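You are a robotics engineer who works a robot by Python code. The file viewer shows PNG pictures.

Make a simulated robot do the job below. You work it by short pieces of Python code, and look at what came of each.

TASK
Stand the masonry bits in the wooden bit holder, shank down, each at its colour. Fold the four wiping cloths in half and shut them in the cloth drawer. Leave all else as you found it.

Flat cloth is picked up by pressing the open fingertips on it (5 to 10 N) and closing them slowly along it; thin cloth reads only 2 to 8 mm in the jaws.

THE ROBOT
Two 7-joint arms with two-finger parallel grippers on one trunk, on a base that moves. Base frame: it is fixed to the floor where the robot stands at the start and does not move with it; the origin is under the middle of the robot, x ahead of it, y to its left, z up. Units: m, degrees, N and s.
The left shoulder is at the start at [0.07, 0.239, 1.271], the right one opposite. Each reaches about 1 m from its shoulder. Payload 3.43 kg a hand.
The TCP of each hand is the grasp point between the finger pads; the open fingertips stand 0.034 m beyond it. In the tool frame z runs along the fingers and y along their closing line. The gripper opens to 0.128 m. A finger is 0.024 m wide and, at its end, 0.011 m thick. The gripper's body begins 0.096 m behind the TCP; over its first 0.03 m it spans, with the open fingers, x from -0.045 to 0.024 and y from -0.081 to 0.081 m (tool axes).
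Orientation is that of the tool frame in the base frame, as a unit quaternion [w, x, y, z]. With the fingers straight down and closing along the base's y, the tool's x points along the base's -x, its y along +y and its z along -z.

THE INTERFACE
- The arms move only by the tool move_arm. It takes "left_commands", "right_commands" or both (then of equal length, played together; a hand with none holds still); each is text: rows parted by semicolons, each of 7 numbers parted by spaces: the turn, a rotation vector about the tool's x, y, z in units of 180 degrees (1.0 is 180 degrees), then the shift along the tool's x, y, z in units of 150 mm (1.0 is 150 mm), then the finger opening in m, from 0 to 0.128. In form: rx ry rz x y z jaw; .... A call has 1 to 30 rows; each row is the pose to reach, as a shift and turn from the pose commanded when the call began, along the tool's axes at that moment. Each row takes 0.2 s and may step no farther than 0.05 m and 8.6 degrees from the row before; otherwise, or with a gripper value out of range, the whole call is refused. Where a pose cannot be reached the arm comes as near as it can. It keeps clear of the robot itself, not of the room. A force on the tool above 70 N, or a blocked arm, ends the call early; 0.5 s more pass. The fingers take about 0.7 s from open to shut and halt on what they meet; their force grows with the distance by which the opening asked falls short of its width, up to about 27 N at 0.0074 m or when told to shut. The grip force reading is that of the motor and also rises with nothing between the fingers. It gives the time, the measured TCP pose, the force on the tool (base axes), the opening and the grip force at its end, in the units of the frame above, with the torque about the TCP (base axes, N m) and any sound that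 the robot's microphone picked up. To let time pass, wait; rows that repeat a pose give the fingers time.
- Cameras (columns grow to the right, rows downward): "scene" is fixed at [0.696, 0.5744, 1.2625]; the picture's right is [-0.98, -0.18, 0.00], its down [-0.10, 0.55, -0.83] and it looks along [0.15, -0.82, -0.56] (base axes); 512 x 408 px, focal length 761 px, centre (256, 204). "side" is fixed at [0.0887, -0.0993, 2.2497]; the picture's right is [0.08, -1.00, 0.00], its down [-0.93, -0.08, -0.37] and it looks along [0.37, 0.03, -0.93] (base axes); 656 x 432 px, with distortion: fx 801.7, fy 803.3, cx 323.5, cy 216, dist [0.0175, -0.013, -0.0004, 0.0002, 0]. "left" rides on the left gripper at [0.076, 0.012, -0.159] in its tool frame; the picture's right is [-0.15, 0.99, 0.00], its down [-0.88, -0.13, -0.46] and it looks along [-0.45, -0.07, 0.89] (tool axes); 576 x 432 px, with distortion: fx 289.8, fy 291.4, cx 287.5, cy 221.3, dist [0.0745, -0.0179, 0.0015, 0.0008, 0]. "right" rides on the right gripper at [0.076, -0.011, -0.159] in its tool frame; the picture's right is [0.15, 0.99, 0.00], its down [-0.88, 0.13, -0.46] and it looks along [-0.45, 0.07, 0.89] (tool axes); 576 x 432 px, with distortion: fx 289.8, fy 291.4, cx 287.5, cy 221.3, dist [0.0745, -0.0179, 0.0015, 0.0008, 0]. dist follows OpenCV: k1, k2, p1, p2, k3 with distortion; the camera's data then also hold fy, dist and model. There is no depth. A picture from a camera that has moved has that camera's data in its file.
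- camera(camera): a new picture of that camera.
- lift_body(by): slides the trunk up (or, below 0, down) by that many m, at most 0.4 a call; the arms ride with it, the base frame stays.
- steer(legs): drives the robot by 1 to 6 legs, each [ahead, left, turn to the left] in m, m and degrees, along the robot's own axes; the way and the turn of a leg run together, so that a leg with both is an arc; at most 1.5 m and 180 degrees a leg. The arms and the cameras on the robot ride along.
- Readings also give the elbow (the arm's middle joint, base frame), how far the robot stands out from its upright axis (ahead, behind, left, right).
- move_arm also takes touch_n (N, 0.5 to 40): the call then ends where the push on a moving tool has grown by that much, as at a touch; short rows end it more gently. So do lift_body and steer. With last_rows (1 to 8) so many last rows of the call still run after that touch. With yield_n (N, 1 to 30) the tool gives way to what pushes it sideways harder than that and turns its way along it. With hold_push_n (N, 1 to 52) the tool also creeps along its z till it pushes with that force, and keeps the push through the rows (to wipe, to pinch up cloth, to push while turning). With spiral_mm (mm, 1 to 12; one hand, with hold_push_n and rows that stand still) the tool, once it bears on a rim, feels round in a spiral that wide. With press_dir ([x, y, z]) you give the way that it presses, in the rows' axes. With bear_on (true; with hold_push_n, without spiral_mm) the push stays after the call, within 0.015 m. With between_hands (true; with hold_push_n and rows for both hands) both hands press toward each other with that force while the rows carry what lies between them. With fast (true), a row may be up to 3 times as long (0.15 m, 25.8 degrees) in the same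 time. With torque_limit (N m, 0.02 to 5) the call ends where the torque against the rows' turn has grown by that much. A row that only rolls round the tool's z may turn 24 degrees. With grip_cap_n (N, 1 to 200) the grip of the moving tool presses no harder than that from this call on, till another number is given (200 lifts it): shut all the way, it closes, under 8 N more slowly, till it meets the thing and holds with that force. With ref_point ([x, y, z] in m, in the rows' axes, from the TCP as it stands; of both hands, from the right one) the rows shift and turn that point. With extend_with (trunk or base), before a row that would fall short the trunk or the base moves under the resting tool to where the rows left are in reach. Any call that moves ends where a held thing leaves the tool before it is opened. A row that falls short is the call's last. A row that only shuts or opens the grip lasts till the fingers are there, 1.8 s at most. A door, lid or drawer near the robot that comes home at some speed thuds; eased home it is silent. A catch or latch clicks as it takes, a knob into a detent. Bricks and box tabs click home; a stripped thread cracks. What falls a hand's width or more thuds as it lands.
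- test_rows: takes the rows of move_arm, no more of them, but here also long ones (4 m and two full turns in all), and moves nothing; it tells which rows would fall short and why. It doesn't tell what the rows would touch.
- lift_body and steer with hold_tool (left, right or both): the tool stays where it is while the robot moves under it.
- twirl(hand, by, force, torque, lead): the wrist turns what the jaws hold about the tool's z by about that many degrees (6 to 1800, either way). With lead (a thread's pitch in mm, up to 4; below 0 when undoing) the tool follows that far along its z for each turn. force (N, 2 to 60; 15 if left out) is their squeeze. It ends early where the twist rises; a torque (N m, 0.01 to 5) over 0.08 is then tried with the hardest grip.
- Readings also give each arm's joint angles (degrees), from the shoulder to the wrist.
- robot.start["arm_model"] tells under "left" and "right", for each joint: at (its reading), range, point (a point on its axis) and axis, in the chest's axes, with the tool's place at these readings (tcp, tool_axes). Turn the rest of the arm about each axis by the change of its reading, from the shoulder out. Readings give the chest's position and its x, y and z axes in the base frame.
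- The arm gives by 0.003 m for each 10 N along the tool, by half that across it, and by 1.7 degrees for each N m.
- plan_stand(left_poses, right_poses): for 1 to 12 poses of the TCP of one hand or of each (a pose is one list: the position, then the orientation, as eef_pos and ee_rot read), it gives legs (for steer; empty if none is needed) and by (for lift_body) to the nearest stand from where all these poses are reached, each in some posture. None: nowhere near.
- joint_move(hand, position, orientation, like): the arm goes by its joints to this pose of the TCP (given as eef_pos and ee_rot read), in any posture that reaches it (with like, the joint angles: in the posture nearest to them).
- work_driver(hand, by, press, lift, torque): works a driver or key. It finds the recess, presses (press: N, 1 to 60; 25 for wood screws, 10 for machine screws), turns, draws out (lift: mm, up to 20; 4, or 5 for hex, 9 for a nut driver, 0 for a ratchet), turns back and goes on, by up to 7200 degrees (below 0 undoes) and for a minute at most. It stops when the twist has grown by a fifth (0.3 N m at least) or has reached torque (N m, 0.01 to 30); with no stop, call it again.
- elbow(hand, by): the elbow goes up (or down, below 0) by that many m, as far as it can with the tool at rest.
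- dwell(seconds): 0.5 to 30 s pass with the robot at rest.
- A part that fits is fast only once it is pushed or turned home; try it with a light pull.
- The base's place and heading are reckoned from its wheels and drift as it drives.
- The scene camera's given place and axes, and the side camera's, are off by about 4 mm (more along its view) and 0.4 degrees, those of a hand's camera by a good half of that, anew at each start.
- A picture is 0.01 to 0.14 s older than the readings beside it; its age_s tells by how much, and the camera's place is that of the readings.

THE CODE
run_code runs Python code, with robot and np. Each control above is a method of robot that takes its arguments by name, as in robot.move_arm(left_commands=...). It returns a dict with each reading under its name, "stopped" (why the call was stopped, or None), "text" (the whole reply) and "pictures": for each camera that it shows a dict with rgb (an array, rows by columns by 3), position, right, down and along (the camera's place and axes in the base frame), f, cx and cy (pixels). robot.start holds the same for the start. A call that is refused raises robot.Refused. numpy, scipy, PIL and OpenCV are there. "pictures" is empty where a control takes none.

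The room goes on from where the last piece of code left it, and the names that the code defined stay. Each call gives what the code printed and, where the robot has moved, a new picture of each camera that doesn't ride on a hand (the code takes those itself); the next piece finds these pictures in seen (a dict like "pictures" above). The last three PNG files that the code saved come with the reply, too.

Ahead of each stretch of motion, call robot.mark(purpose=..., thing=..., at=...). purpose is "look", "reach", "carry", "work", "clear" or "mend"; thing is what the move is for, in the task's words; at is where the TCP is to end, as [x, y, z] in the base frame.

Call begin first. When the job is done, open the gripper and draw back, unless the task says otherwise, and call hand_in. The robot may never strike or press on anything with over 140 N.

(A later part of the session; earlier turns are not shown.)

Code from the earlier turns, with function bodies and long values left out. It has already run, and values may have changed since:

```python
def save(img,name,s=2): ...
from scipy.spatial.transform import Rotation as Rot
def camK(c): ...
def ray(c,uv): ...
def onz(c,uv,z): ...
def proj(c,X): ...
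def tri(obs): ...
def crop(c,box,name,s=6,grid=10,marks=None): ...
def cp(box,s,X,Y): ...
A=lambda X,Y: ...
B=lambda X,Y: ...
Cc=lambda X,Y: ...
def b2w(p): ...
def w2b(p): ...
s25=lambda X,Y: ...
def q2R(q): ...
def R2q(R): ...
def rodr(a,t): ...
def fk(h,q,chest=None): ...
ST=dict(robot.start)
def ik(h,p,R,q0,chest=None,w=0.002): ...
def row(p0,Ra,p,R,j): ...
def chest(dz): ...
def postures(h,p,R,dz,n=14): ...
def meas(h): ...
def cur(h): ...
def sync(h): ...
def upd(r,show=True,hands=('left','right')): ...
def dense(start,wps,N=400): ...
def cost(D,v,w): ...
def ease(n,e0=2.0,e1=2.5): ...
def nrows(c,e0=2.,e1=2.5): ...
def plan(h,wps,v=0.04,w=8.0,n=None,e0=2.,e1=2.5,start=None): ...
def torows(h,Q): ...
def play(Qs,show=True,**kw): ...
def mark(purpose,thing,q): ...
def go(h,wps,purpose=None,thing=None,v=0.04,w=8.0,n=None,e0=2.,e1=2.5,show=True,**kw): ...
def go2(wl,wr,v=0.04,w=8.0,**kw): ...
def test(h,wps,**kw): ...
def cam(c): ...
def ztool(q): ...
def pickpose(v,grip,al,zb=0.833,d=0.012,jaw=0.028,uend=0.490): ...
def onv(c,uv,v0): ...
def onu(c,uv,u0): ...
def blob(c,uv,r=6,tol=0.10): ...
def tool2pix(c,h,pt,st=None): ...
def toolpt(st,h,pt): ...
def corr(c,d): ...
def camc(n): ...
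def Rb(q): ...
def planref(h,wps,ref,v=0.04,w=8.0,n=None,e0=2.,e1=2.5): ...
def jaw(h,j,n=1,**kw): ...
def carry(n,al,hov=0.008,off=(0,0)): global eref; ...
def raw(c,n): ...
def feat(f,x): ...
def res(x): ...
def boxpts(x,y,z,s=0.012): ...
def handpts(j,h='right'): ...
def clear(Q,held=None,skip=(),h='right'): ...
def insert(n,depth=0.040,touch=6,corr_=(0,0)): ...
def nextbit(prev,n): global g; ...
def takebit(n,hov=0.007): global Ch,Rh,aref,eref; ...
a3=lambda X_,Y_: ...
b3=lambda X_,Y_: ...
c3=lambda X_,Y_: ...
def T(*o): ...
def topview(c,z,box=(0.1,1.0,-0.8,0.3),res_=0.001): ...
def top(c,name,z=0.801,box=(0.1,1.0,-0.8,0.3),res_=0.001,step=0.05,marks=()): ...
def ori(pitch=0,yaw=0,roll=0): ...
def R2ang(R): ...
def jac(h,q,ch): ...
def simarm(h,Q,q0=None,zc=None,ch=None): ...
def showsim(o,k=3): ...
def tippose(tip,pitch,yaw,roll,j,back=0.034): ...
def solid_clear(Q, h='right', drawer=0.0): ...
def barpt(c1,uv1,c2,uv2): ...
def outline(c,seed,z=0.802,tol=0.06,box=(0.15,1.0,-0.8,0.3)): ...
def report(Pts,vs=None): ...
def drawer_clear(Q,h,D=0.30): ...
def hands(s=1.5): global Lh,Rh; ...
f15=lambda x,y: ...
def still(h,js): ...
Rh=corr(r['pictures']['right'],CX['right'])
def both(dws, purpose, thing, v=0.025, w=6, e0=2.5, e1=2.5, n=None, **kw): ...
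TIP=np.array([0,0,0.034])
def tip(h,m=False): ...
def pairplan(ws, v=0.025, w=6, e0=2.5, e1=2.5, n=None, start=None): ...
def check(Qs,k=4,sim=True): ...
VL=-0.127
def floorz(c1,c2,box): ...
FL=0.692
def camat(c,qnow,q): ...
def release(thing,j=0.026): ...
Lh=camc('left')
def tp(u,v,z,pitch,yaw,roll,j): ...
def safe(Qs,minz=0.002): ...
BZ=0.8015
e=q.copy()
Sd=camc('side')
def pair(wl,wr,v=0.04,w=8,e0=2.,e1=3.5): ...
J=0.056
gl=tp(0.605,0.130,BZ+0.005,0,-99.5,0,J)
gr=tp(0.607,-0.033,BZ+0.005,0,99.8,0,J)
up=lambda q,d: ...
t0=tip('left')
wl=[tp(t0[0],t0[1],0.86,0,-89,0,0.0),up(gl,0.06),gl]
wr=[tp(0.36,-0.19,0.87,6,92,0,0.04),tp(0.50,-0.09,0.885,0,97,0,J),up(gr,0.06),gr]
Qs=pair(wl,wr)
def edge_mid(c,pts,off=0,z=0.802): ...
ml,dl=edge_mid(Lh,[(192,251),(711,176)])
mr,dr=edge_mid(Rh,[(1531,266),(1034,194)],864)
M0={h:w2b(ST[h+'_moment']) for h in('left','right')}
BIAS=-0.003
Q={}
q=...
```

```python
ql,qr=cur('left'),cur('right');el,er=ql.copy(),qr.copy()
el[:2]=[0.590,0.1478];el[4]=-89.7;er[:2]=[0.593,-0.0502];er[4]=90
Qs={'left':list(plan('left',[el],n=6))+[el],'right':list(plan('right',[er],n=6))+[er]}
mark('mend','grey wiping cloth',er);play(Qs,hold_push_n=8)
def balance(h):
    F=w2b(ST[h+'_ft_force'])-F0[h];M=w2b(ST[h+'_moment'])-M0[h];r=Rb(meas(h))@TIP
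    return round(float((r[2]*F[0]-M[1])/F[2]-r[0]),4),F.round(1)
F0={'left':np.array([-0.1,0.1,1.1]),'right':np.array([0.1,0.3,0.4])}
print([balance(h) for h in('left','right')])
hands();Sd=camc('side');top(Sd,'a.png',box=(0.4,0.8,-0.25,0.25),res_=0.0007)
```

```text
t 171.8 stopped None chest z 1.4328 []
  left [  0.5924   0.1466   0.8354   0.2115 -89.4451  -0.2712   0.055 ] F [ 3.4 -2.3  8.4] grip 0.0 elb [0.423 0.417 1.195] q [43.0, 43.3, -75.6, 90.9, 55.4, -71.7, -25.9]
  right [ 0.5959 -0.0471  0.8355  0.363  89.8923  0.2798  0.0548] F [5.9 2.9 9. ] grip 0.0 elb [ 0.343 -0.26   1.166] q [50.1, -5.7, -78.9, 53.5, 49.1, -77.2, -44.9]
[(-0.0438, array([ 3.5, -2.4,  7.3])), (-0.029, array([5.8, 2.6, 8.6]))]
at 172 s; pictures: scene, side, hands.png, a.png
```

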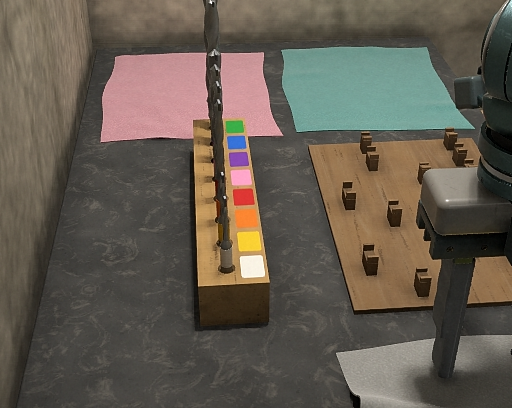

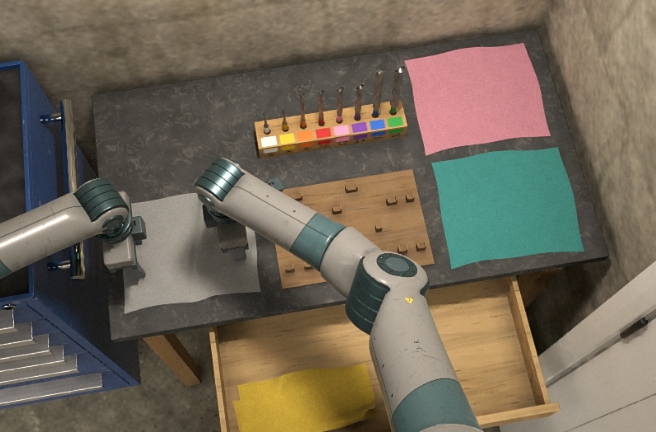

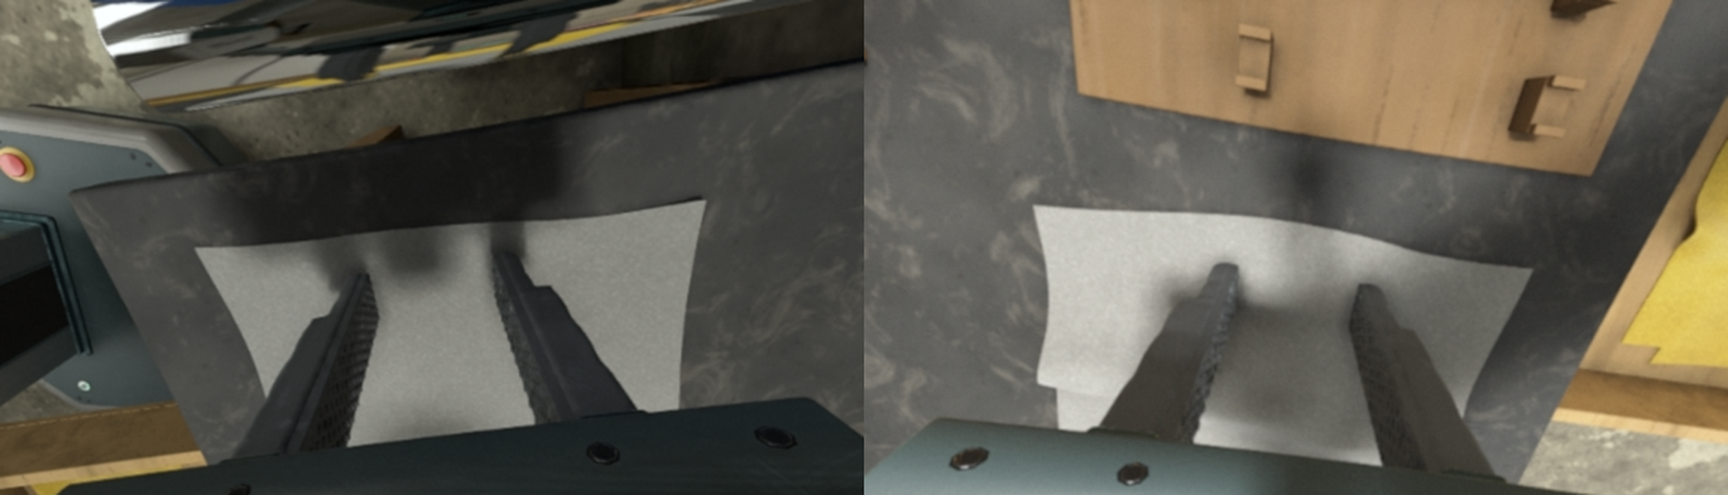

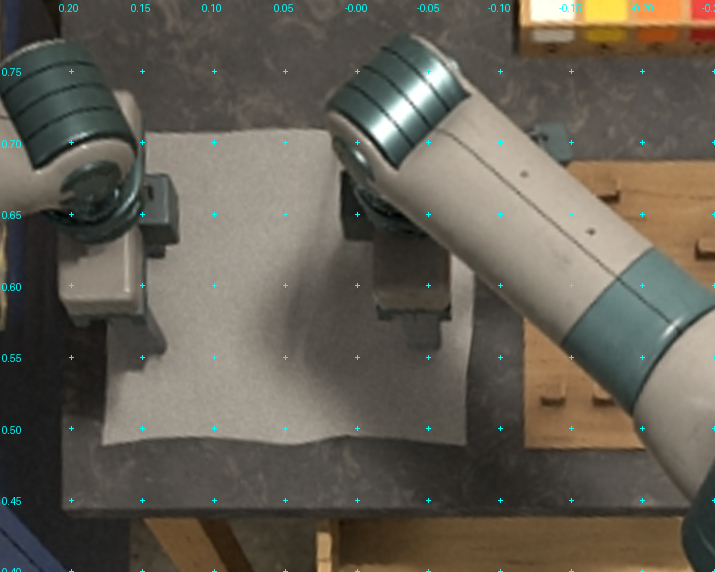

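```python
ml,dl=edge_mid(Lh,[(195,247),(706,200)]);mr,dr=edge_mid(Rh,[(1533,268),(1033,205)],864)
print('hand minus mid along edge',(tip('left',1)-ml)@dl,(tip('right',1)-mr)@dr)
ql,qr=cur('left'),cur('right')
el=ql+np.array([0.0022,0.002,0,0,0,0,0]);er=qr+np.array([0.0035,-0.002,0,0,0,0,0])
play({'left':[el]*3,'right':[er]*3},hold_push_n=9)
print([balance(h) for h in('left','right')])
hands()
```

```text
[array([0.4897, 0.1809, 0.802 ]), array([0.7097, 0.1697, 0.802 ])] len 0.2203 ang -2.9
[array([ 0.4916, -0.0774,  0.802 ]), array([ 0.7131, -0.072 ,  0.802 ])] len 0.2216 ang 1.4
hand minus mid along edge -0.005640612068020077 -0.005614838071714665
t 173.0 stopped None chest z 1.4328 []
  left [  0.5924   0.1479   0.8355   0.0307 -89.4448  -0.4123   0.0556] F [-1.5 -4.5 11.4] grip 0.1 elb [0.422 0.417 1.195] q [43.1, 43.3, -75.5, 90.5, 55.8, -71.5, -26.4]
  right [ 0.5963 -0.0477  0.8355  0.0624 89.8917  0.4821  0.0552] F [-0.1  4.6  7.6] grip 0.1 elb [ 0.345 -0.259  1.167] q [50.2, -5.9, -78.7, 52.5, 49.5, -77.0, -45.6]
[(-0.0082, array([-1.4, -4.6, 10.3])), (-0.0083, array([-0.2,  4.3,  7.2]))]
at 173 s; pictures: scene, side, hands.png
```

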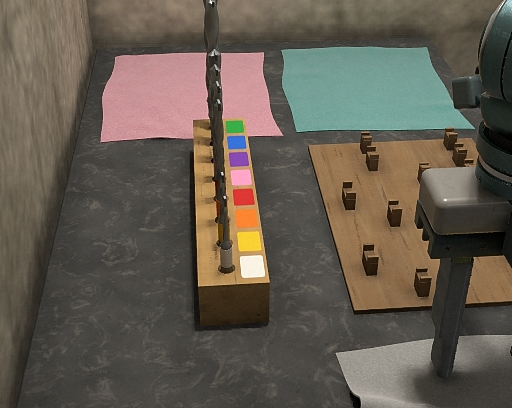

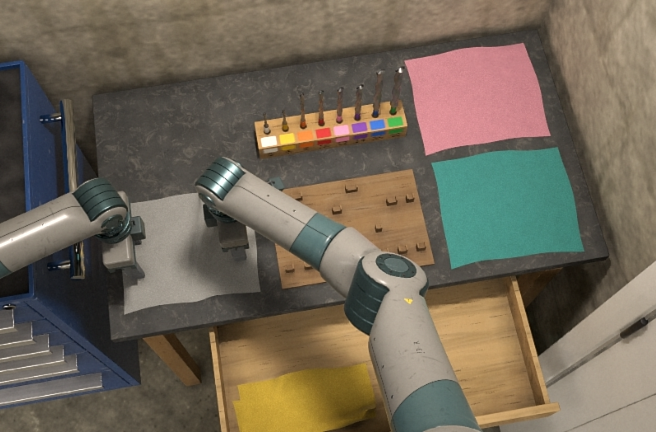

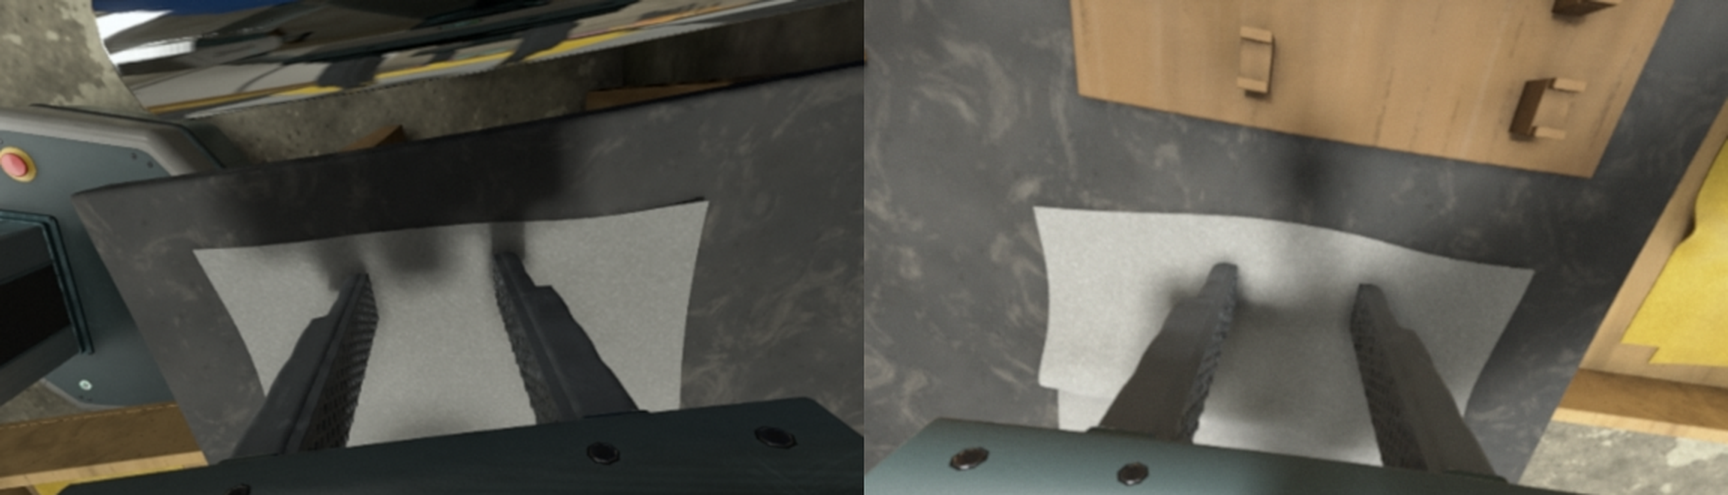

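```python
def pinch(thing,push=9,inward=0.00012,j0=0.056):
    js=list(np.arange(j0-0.004,0.0125,-0.004))+[0.0,0.0,0.0];Q={}
    for h,s in(('left',-1),('right',1)):
        q=cur(h);Q[h]=[np.r_[q[0],q[1]+s*inward*min(i+1,len(js)-2),q[2:6],j] for i,j in enumerate(js)]
    mark('work',thing,Q['right'][-1]);play(Q,hold_push_n=push);hands()
pinch('grey wiping cloth')
```

```text
t 182.8 stopped None chest z 1.4327 []
  left [  0.5932   0.1489   0.8354   0.2004 -89.3745   0.3018   0.0084] F [ 1.2 -0.   8.8] grip 4.0 elb [0.423 0.416 1.195] q [43.1, 43.1, -75.5, 90.6, 55.2, -72.2, -26.0]
  right [ 0.597  -0.0498  0.8354  0.0206 90.0522  0.1607  0.0088] F [-0.7  1.   8.2] grip 23.1 elb [ 0.345 -0.26   1.167] q [50.1, -5.8, -78.6, 52.6, 49.2, -77.3, -45.8]
at 183 s; pictures: scene, side, hands.png
```

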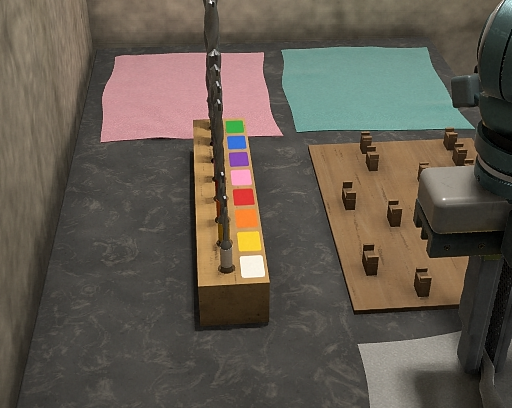

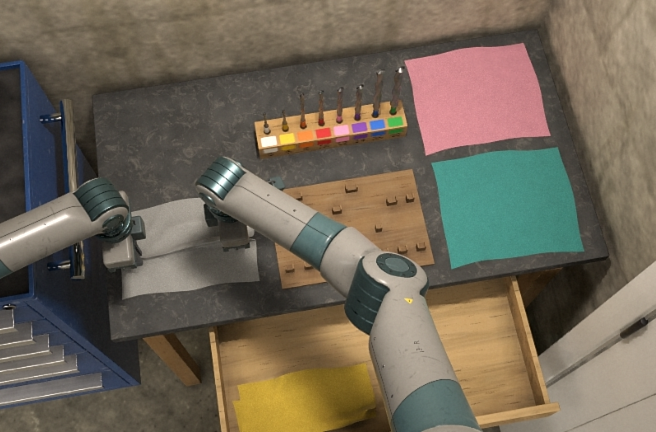

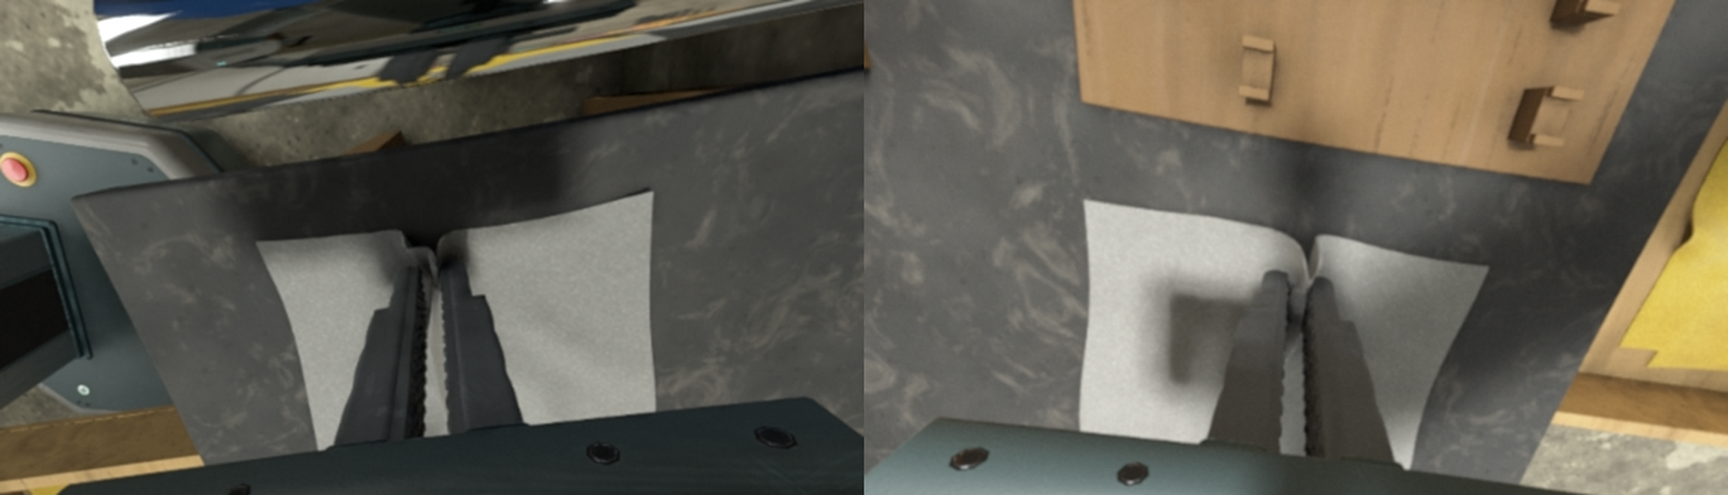

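```python
def halves(pl_,pr_):
    for h,c,pts,off in(('left',Lh,pl_,0),('right',Rh,pr_,864)):
        P_=[w2b(onz(c,f15(p[0]-off,p[1]),0.802)) for p in pts];t=tip(h,1)
        print(h,'near %.3f far %.3f'%(t[0]-P_[0][0],P_[1][0]-t[0]),'v out',round(P_[0][1]-t[1],3),round(P_[1][1]-t[1],3))
halves([(257,241),(653,190)],[(1488,266),(1084,199)])
```

```text
left near 0.075 far 0.096 v out 0.033 0.031
right near 0.084 far 0.096 v out -0.029 -0.031
at 183 s; pictures: none, as the robot has not moved
```

```python
both([[0,0,0.125,0,0]],'work','grey wiping cloth',v=0.022,e0=3,e1=1.5)
assert ST['left_grip_force']>15 and ST['right_grip_force']>15 and min(ST['left_finger_gap'],ST['right_finger_gap'])>0.001
sync('left');sync('right')
Qs=pairplan([[0.47,0.03,0.928,0,0],[0.405,VL+0.02,0.91,-3,0],[0.36,VL,0.83,-10,0],[0.285,VL,0.812,-10,0]],v=0.03)
assert check(Qs);safe(Qs)
hands();Sd=camc('side');crop(Sd,(80,150,300,350),'a.png',4,grid=20)
```

```text
t 185.0 stopped None chest z 1.4327 []
  left [  0.5926   0.1493   0.9565   0.02   -89.5356   0.1608   0.0034] F [ 0.8 -0.9  0.8] grip 20.4 elb [0.436 0.446 1.245] q [49.8, 49.0, -71.5, 105.3, 61.8, -84.3, -21.4]
  right [ 0.5971 -0.0508  0.9567  0.0208 89.8915  0.1607  0.008 ] F [-0.2  0.8  0.2] grip 20.9 elb [ 0.364 -0.303  1.201] q [55.9, -1.0, -74.3, 71.5, 52.7, -92.2, -37.7]
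left 16 {} bits (np.float64(0.2894), 'white') elbow v min 0.308 max 0.454 err 0.000
   0 [ 49.  49. -72. 107.  61. -85. -20.] elb [0.439 0.449 1.241] wr [0.583 0.147 1.193] err 0.000
   4 [ 45.  47. -74. 122.  56. -89.  -5.] elb [0.427 0.443 1.216] wr [0.483 0.11  1.194] err 0.000
   8 [ 43.  34. -78. 121.  52. -96.   6.] elb [0.437 0.353 1.162] wr [0.427 0.016 1.176] err 0.000
   12 [ 36.  26. -82. 113.  48. -91.   7.] elb [0.402 0.312 1.111] wr [ 0.382 -0.025  1.097] err 0.000
   15 [ 32.  25. -85. 115.  43. -91.  11.] elb [0.377 0.308 1.091] wr [ 0.332 -0.027  1.078] err 0.000
right 16 {} bits (np.float64(0.1827), 'white') elbow v min -0.513 max -0.307 err 0.000
   0 [ 55.  -0. -74.  74.  53. -93. -37.] elb [ 0.365 -0.307  1.196] wr [ 0.588 -0.053  1.193] err 0.000
   4 [ 49.  11. -76.  98.  51. -99. -26.] elb [ 0.317 -0.381  1.162] wr [ 0.485 -0.089  1.194] err 0.000
   8 [ 45.  25. -75. 111.  53. -98. -27.] elb [ 0.253 -0.472  1.157] wr [ 0.428 -0.183  1.177] err 0.000
   12 [ 38.  32. -78. 109.  51. -92. -31.] elb [ 0.192 -0.502  1.138] wr [ 0.382 -0.225  1.097] err 0.000
   15 [ 33.  35. -81. 114.  47. -90. -28.] elb [ 0.158 -0.513  1.129] wr [ 0.332 -0.227  1.078] err 0.000
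every row is in reach
at 187 s; pictures: scene, side, hands.png, a.png
```

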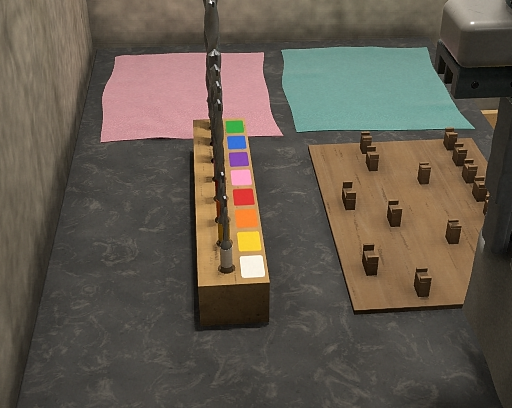

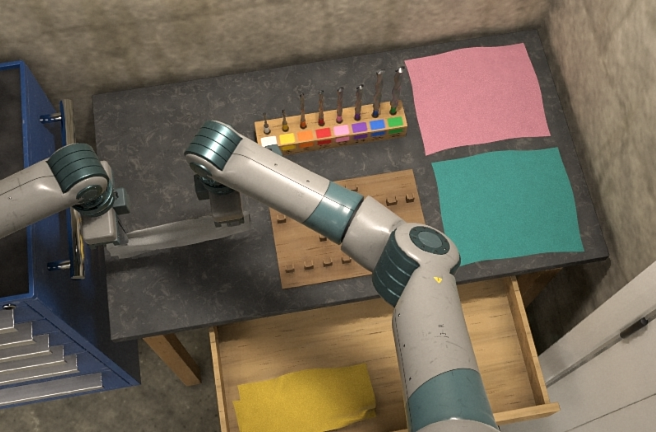

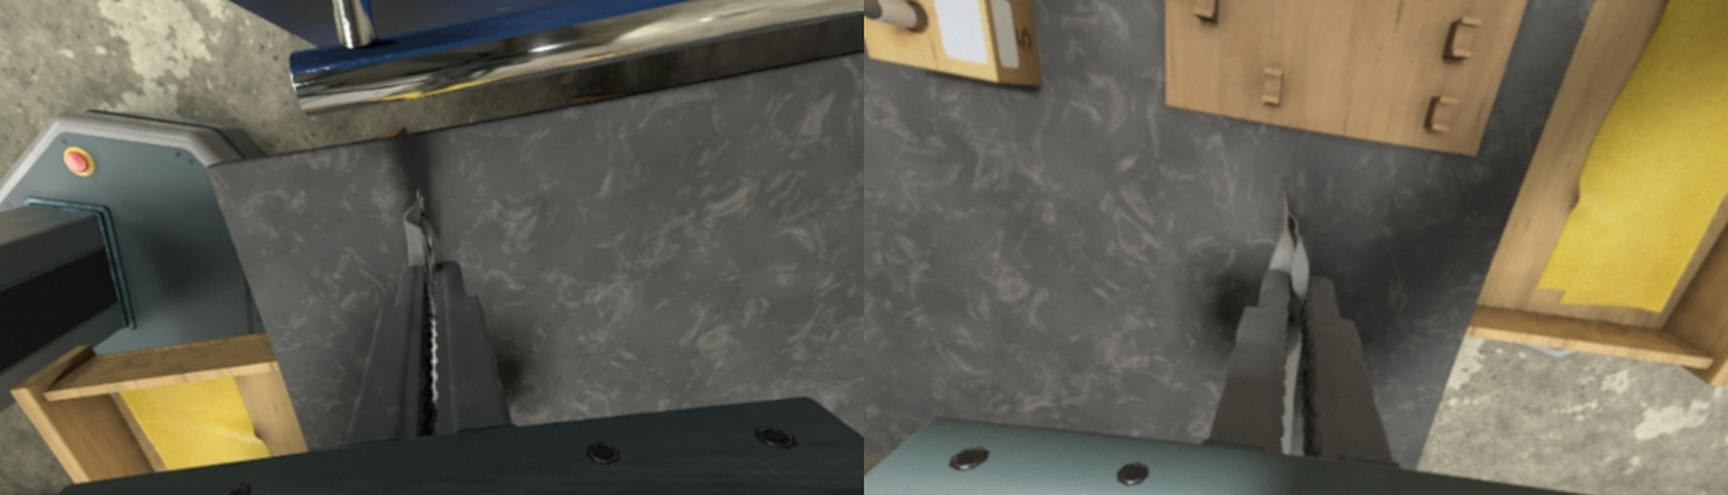

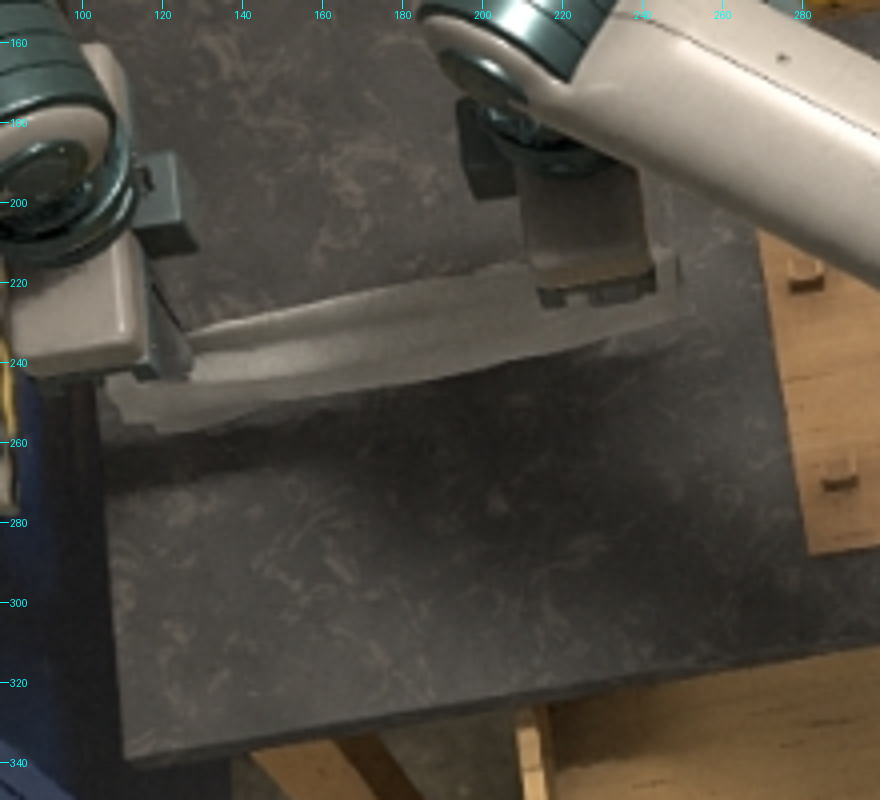

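```python
mark('carry','grey wiping cloth',Qs['right'][-1]);play(Qs)
print(ST['left_finger_gap'],ST['right_finger_gap'])
Qs=pairplan([[0.295,VL,0.787,-10,0],[0.335,VL,0.772,-10,0],[0.400,VL,FL+0.015,-9,0]],v=0.016,e0=2,e1=2)
assert check(Qs,sim=False);safe(Qs)
mark('carry','grey wiping cloth',Qs['right'][-1]);play(Qs)
hands();Sd=camc('side');top(Sd,'a.png',z=0.697,box=(0.15,0.5,-0.35,0.08),res_=0.0005)
```

```text
t 191.1 stopped None chest z 1.432 []
  left [  0.2908  -0.0263   0.8456  -9.91   -90.1286  -0.1055   0.0034] F [ 0.1 -2.3  0.4] grip 20.9 elb [0.373 0.31  1.093] q [31.6, 25.5, -84.9, 115.3, 43.4, -90.4, 10.7]
  right [ 0.2901 -0.2263  0.8451 -9.8953 89.949   0.0491  0.0027] F [0.5 1.7 0. ] grip 7.2 elb [ 0.157 -0.513  1.129] q [34.2, 34.8, -81.4, 114.0, 47.6, -90.2, -27.3]
0.0034 0.0027
left 12 {'bench': (0.007, 10.9), 'rack': (0.038, 8.5), 'sideL': (0.033, 10.9), 'floor': (0.004, 10.9)} bits (np.float64(0.2794), 'white') elbow v min 0.284 max 0.308 err 0.000
right 12 {'bench': (0.007, 10.9), 'rack': (0.0, 8.8), 'floor': (0.004, 10.9)} bits (np.float64(0.2734), 'orange') elbow v min -0.512 max -0.440 err 0.000
every row is in reach
Traceback (most recent call last):
  File "code58", line 5, in <module>
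    assert check(Qs,sim=False);safe(Qs)
                               ~~~~^^^^
  File "code49", line 7, in safe
    assert not bad,(h,bad)
           ^^^^^^^
AssertionError: ('right', {'rack': (0.0, 7.8)})
at 191 s; pictures: scene, side
```

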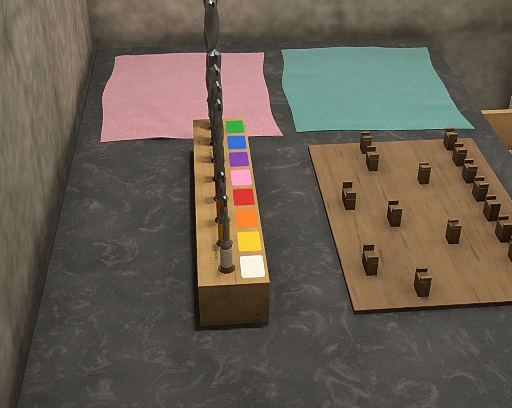

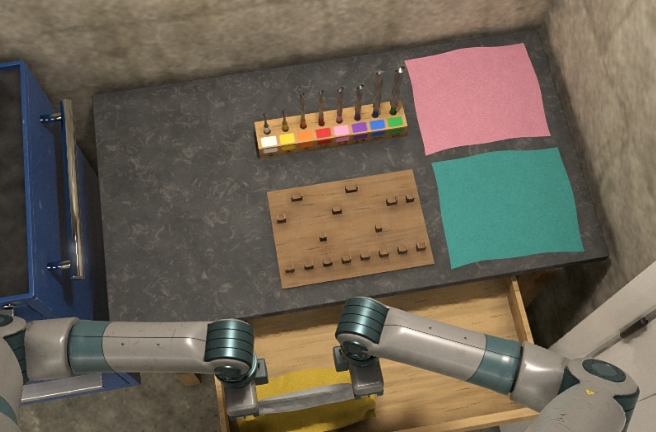

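```python
def solid_clear(Q,h='right',drawer=0.0):
    boxes={'bench':((0.446,0.966),(-0.742,0.206),(0.772,0.801)),'board':((0.485,0.69),(-0.41,-0.115),(0.8,0.808)),'rack':((0.508,0.67),(-0.40,-0.125),(0.8,0.836)),'holder':((0.763,0.827),(-0.413,-0.11),(0.8,0.846)),'wall':((0,1),(-0.9,-0.755),(0,2)),'door':((-1,0.335),(-0.9,-0.62),(0,2)),'cab':((0.49,1),(0.225,0.8),(0,0.90))}
    Qd=np.array([np.interp(np.arange(0,len(Q)-.99,.34),np.arange(len(Q)),np.array(Q)[:,i]) for i in range(7)]+[]).T
    Qd=np.vstack([Qd,Q[-1]]);o={}
    for k,q in enumerate(Qd):
        W=q[:3]+handpts(q[6],h)@Rb(q).T
        for n,b in boxes.items():
            b=np.array(b);d=np.linalg.norm(np.maximum(0,np.maximum(b[:,0]-W,W-b[:,1])),axis=1).min()
            if d<o.get(n,(9,))[0]: o[n]=(round(float(d),3),round(k*.34,1))
    return o
Qs=pairplan([[0.293,VL,0.787,-10,0],[0.332,VL,0.772,-9,0],[0.396,VL,FL+0.015,-7,0]],v=0.016,e0=2,e1=2)
check(Qs,sim=False);hands()
```

```text
left 12 {'bench': (0.014, 11.2), 'sideL': (0.033, 10.9), 'floor': (0.004, 10.9)} bits (np.float64(0.2899), 'white') elbow v min 0.286 max 0.308 err 0.000
right 12 {'bench': (0.014, 11.2), 'board': (0.018, 11.2), 'rack': (0.014, 11.2), 'floor': (0.004, 10.9)} bits (np.float64(0.284), 'red') elbow v min -0.512 max -0.447 err 0.000
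every row is in reach
at 191 s; pictures: scene, side, hands.png
```

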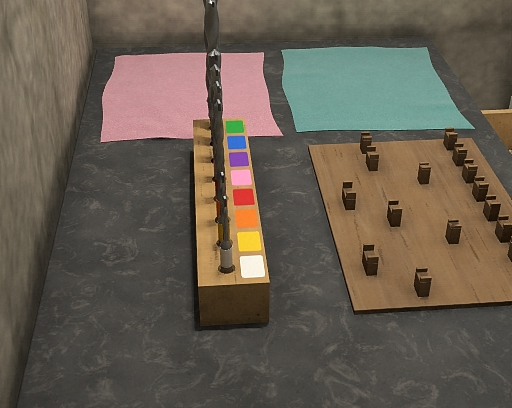

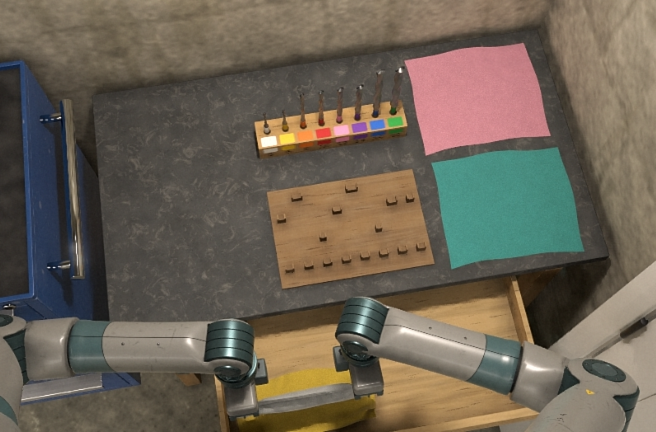

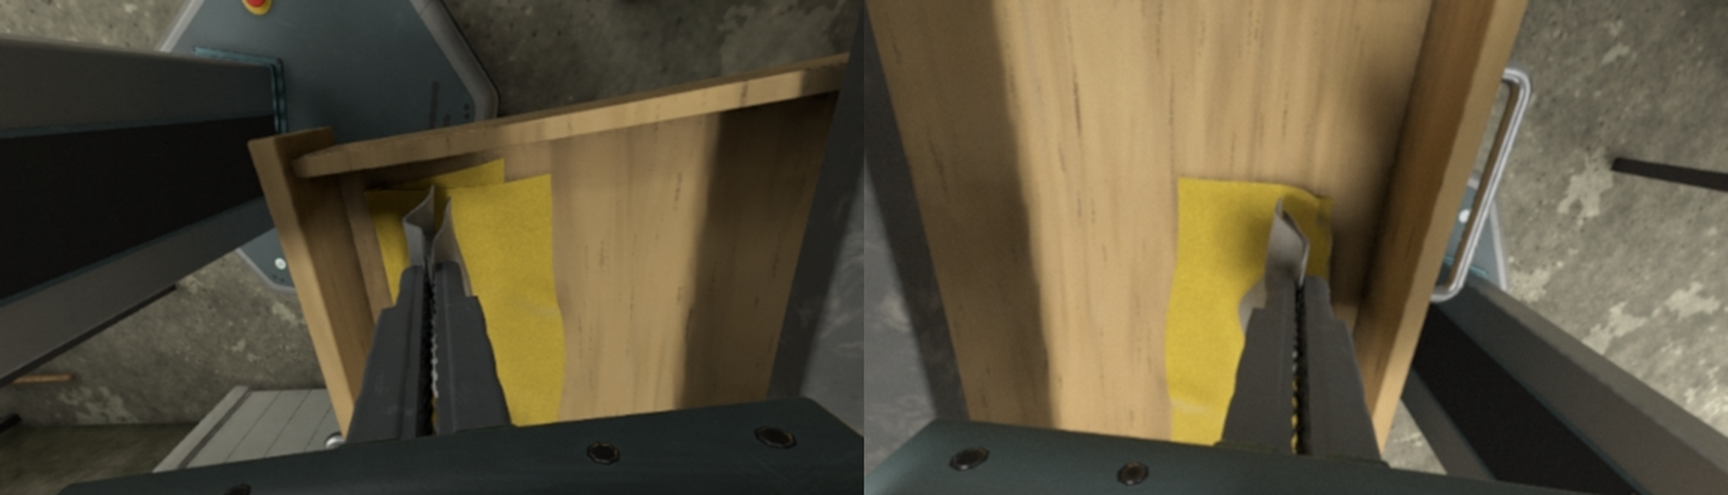

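```python
safe(Qs)
mark('carry','grey wiping cloth',Qs['right'][-1]);play(Qs)
hands();Sd=camc('side');top(Sd,'a.png',z=0.697,box=(0.15,0.5,-0.35,0.08),res_=0.0005)
```

```text
t 194.3 stopped None chest z 1.4333 []
  left [  0.3996  -0.0264   0.7413  -7.2242 -90.3069  -0.1971   0.0034] F [-0.  -2.1  2.4] grip 20.4 elb [0.386 0.289 1.097] q [33.9, 23.0, -84.6, 88.9, 45.0, -73.9, -6.2]
  right [ 0.3991 -0.2264  0.7409 -7.4101 89.9887  0.218   0.0032] F [1.2 1.2 1.5] grip 7.7 elb [ 0.206 -0.447  1.108] q [35.9, 23.4, -81.0, 82.6, 47.3, -76.1, -42.6]
at 194 s; pictures: scene, side, hands.png, a.png
```

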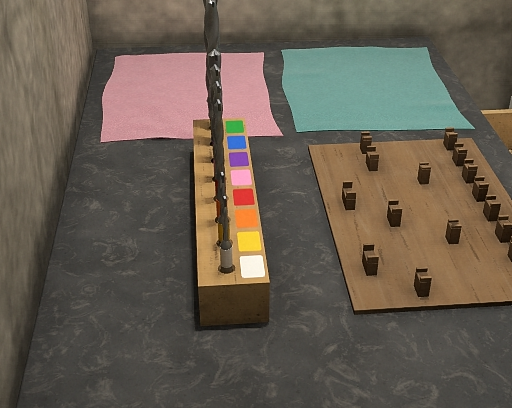

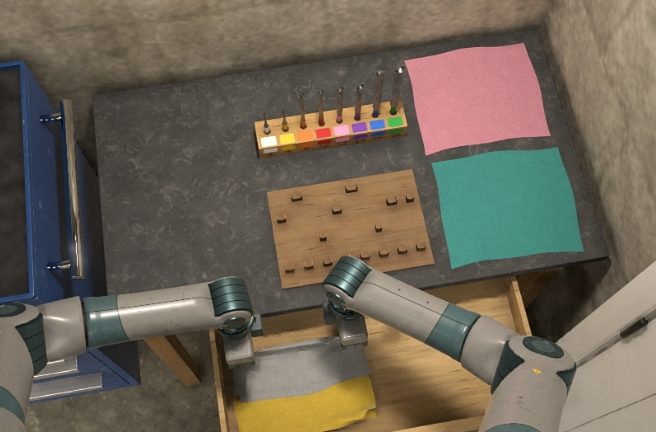

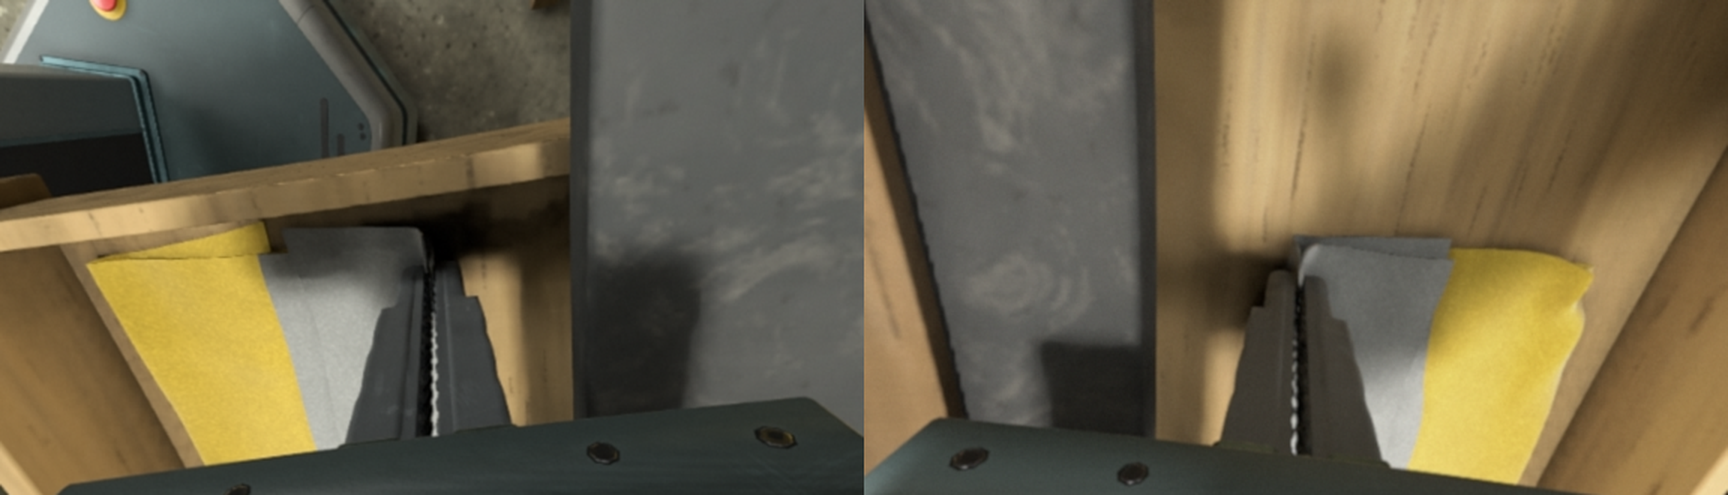

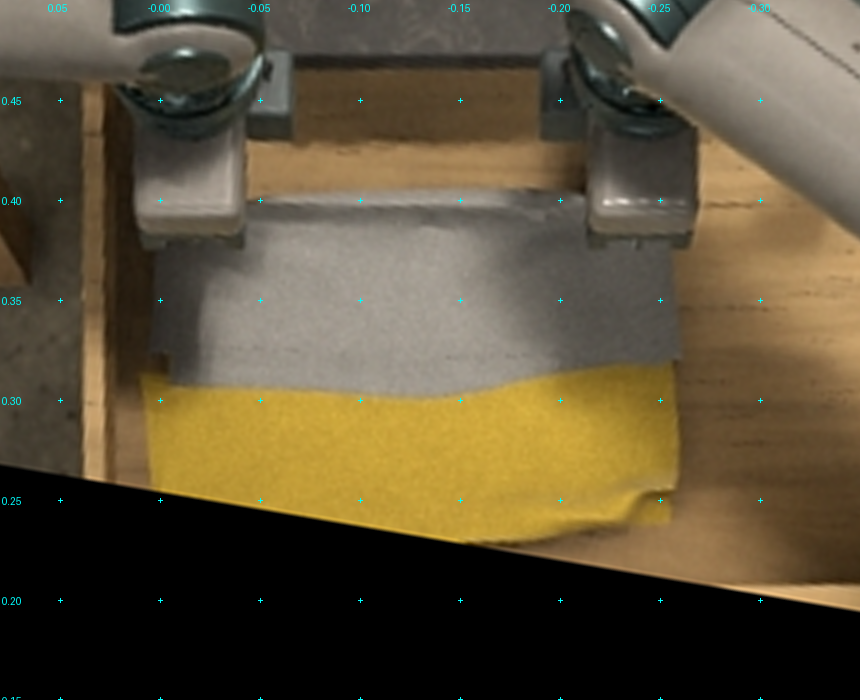

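```python
release('grey wiping cloth',0.022)
both([[0.0,0,0.05,0,0],[-0.005,0,0.145,7,0]],'clear','grey wiping cloth',v=0.035)
hands();Sd=camc('side');top(Sd,'a.png',z=0.697,box=(0.15,0.5,-0.35,0.08),res_=0.0005)
```

```text
t 197.6 stopped None chest z 1.4332 []
  left [  0.3908  -0.0271   0.8863  -0.3424 -90.2689  -0.1186   0.0225] F [ 0.1 -0.7  1.1] grip 0.0 elb [0.415 0.312 1.129] q [39.2, 27.2, -82.4, 115.5, 42.4, -93.0, 8.1]
  right [ 0.3904 -0.2266  0.8857 -0.1607 89.8914  0.0208  0.0221] F [ 0.6  0.  -0.2] grip 0.0 elb [ 0.2   -0.506  1.148] q [40.3, 31.9, -77.8, 111.3, 45.8, -89.8, -29.7]
at 198 s; pictures: scene, side, hands.png, a.png
```

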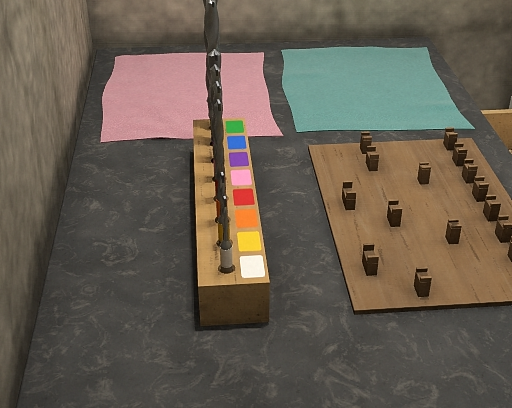

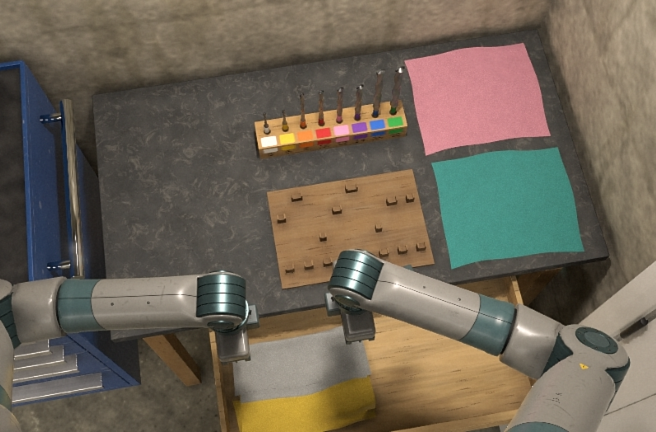

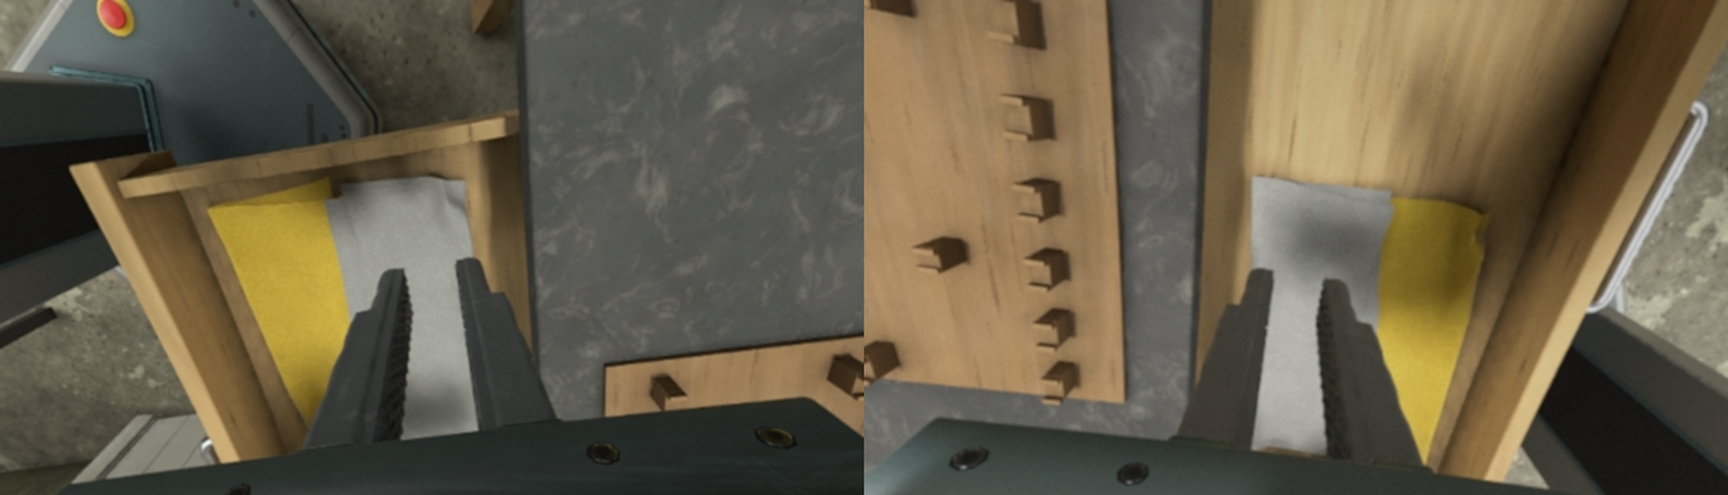

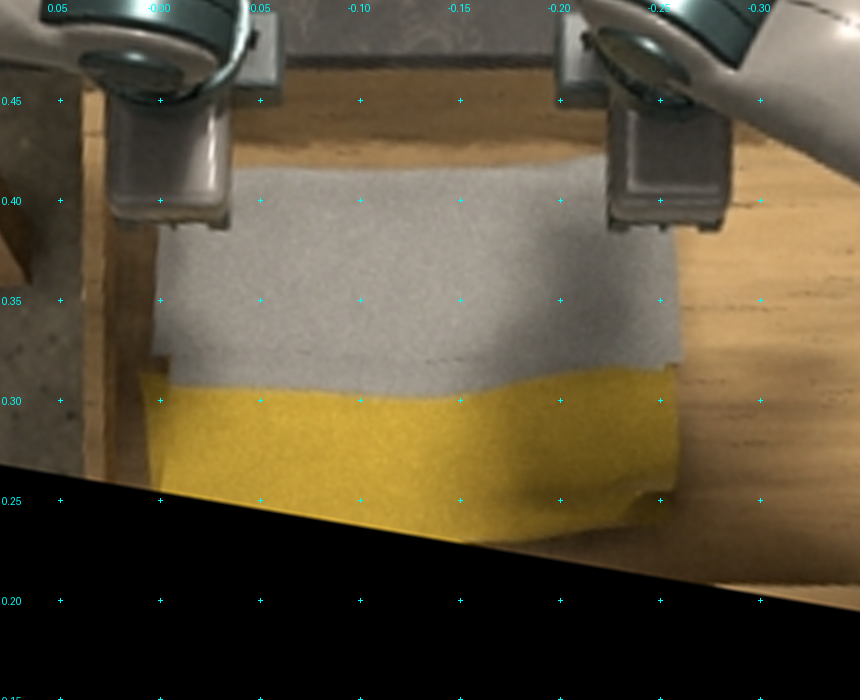

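```python
def chs(turn,zc,du=0,dv=0):
    Rz=Rot.from_euler('z',turn,degrees=True).as_matrix()
    c=Rz@np.array([0.009,0,0])+b2w([du,dv,0]);return (np.r_[c[:2],zc],Rz@np.array(ST['chest axes']).T)
def nullmove(h,q,ch,dz):
    q=np.array(q,float);p0,R0_,J_,pts=jac(h,q,ch);z0=pts[3][2];w=np.r_[w2b(p0),R2ang(R0_),0]
    for i in range(300):
        p,R,J_,pts=jac(h,q,ch)
        if abs(pts[3][2]-z0)>=abs(dz): break
        n=np.linalg.svd(J_)[2][-1];e=jac(h,q+n*0.1,ch)[3][3][2]-pts[3][2]
        q=simarm(h,[w],q+n*np.sign(e*dz)*1.0,ch=ch)[0][0]
    return q
def doorclear(h,q,ch):
    pts=[w2b(p) for p in jac(h,q,ch)[3]];S_=np.vstack([np.linspace(pts[1],pts[3],12),np.linspace(pts[3],pts[5],12)])
    d=np.hypot(np.maximum(0,S_[:,0]-0.33),np.maximum(0,S_[:,1]+0.622));return min(d.min(),(S_[:,1]+0.76).min())
def seq(h,q,ch,start,wps,v=0.03):
    Q=plan(h,wps,start=start,v=v);o=simarm(h,Q,q,ch=ch)
    return o[-1][0],Q[-1],min(doorclear(h,x[0],ch) for x in o),max(x[3] for x in o),max(abs(x[0][5]) for x in o)
VR=-0.408
def trial(turn,zc,rho,dz=0,dv=0,verbose=False,zl=0.125):
    out=[]
    for h,s in(('left',1),('right',-1)):
        yaw=-90*s;hv=0.104*s
        q=np.array(ST[h+'_joint angles']);ch=chs(turn,zc,0,dv)
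        p,R,_,_=jac(h,q,chs(turn,ST['chest position'][2],0,dv));st=np.r_[w2b(p),R2ang(R),0]
        pin=tp(0.58,-0.577+hv,0.802,0,yaw,-rho,0)
        ch1=chs(turn,ST['chest position'][2],0,dv)
        mid=tp(0.47,-0.47+hv,0.87,0,yaw,-rho,0)
        q,st,d0,e0,w0=seq(h,q,ch1,st,[mid])
        for z in np.linspace(ch1[0][2],zc,6): 
            q=simarm(h,[st],q,ch=chs(turn,z,0,dv))[0][0];d0=min(d0,doorclear(h,q,chs(turn,z,0,dv)))
        if h=='right' and dz: q=nullmove(h,q,ch,dz)
        q,st,d1,e1,w1=seq(h,q,ch,st,[up(pin,0.06),pin]);qp_=q.copy()
        ch=chs(turn,zc+zl,0,dv);st=up(st,zl)
        q,st,d2,e2,w2=seq(h,q,ch,st,[tp(0.46,-0.53+hv,0.91,0,yaw,-rho,0),tp(0.405,VR+hv,0.89,6,yaw,-rho,0),tp(0.405,VR+hv,0.80,12,yaw,-rho,0)])
        q,st,d3,e3,w3=seq(h,q,ch,st,[tp(0.335,VR+hv,0.768,12,yaw,-rho,0),tp(0.262,VR+hv,0.71,12,yaw,-rho,0)])
        out.append('%s door %.3f %.3f %.3f %.3f err %.3f %.3f %.3f %.3f q6 %.0f %.0f'%(h[0],d0,d1,d2,d3,e0,e1,e2,e3,w2,w3)+(' pinch %s end %s'%(qp_.round(),q.round()) if verbose else ''))
    return out
for turn,zc,rho,dz in [(0,1.22,28,-0.1),(-15,1.25,18,0),(-15,1.25,18,-0.08),(-15,1.30,22,-0.08),(-25,1.28,18,0),(-25,1.28,22,-0.08)]:
    print(turn,zc,rho,dz)
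    for l in trial(turn,zc,rho,dz,verbose=True): print('   ',l)
```

```text
0 1.22 28 -0.1
    l door 0.407 0.372 0.357 0.442 err 0.000 0.000 0.000 0.000 q6 79 74 pinch [ 63. -19. -64.  42.  58. -66. -23.] end [ 24.   1. -92.  95.   3. -71.  24.]
    r door 0.000 0.012 0.006 0.018 err 0.000 0.000 0.000 0.000 q6 104 92 pinch [ 59.  40. -60.  69.  38. -93. -83.] end [ 15.  58. -71. 116.   6. -82. -36.]
-15 1.25 18 0
    l door 0.367 0.341 0.319 0.400 err 0.000 0.000 0.000 0.000 q6 88 83 pinch [ 62.  -3. -64.  53.  55. -75. -12.] end [ 27.   5. -89.  94.   8. -80.  33.]
    r door 0.021 0.023 0.017 0.027 err 0.000 0.000 0.000 0.000 q6 89 77 pinch [ 72.  14. -77.  34.  55. -78. -97.] end [ 36.  48. -87. 105.  19. -68. -45.]
-15 1.25 18 -0.08
    l door 0.367 0.341 0.319 0.400 err 0.000 0.000 0.000 0.000 q6 88 83 pinch [ 62.  -3. -64.  53.  55. -75. -12.] end [ 27.   5. -89.  94.   8. -80.  33.]
    r door 0.021 0.061 0.060 0.080 err 0.000 0.000 0.000 0.000 q6 101 86 pinch [  67.   12.  -55.   34.   36.  -83. -101.] end [ 17.  44. -59. 105.  15. -73. -63.]
-15 1.3 22 -0.08
    l door 0.384 0.354 0.334 0.417 err 0.000 0.000 0.000 0.000 q6 78 73 pinch [ 58.  -2. -65.  52.  54. -67. -14.] end [ 21.   6. -87.  87.   1. -69.  31.]
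    r door 0.033 0.075 0.077 0.101 err 0.000 0.000 0.000 0.000 q6 96 81 pinch [  64.    8.  -57.   28.   31.  -75. -100.] end [ 16.  40. -63.  96.   7. -69. -60.]
-25 1.28 18 0
    l door 0.367 0.341 0.319 0.400 err 0.000 0.000 0.000 0.000 q6 85 81 pinch [ 57.  11. -63.  65.  54. -75.  -5.] end [ 23.  11. -85.  94.   4. -78.  37.]
    r door 0.059 0.063 0.037 0.033 err 0.000 0.030 0.020 0.000 q6 68 60 pinch [  75.   -6. -104.   11.   81.  -66. -106.] end [  59.   32. -121.   94.   25.  -57.  -31.]
-25 1.28 22 -0.08
    l door 0.384 0.354 0.334 0.417 err 0.000 0.000 0.000 0.000 q6 82 77 pinch [ 56.  13. -62.  69.  54. -71.  -4.] end [ 21.  13. -83.  96.  -0. -74.  37.]
    r door 0.062 0.108 0.161 0.143 err 0.000 0.025 0.181 0.200 q6 65 37 pinch [  70.   -8.  -58.   10.   31.  -69. -106.] end [ 39.  -6. -19.   2. -25. -21. -90.]
at 198 s; pictures: none, as the robot has not moved
```

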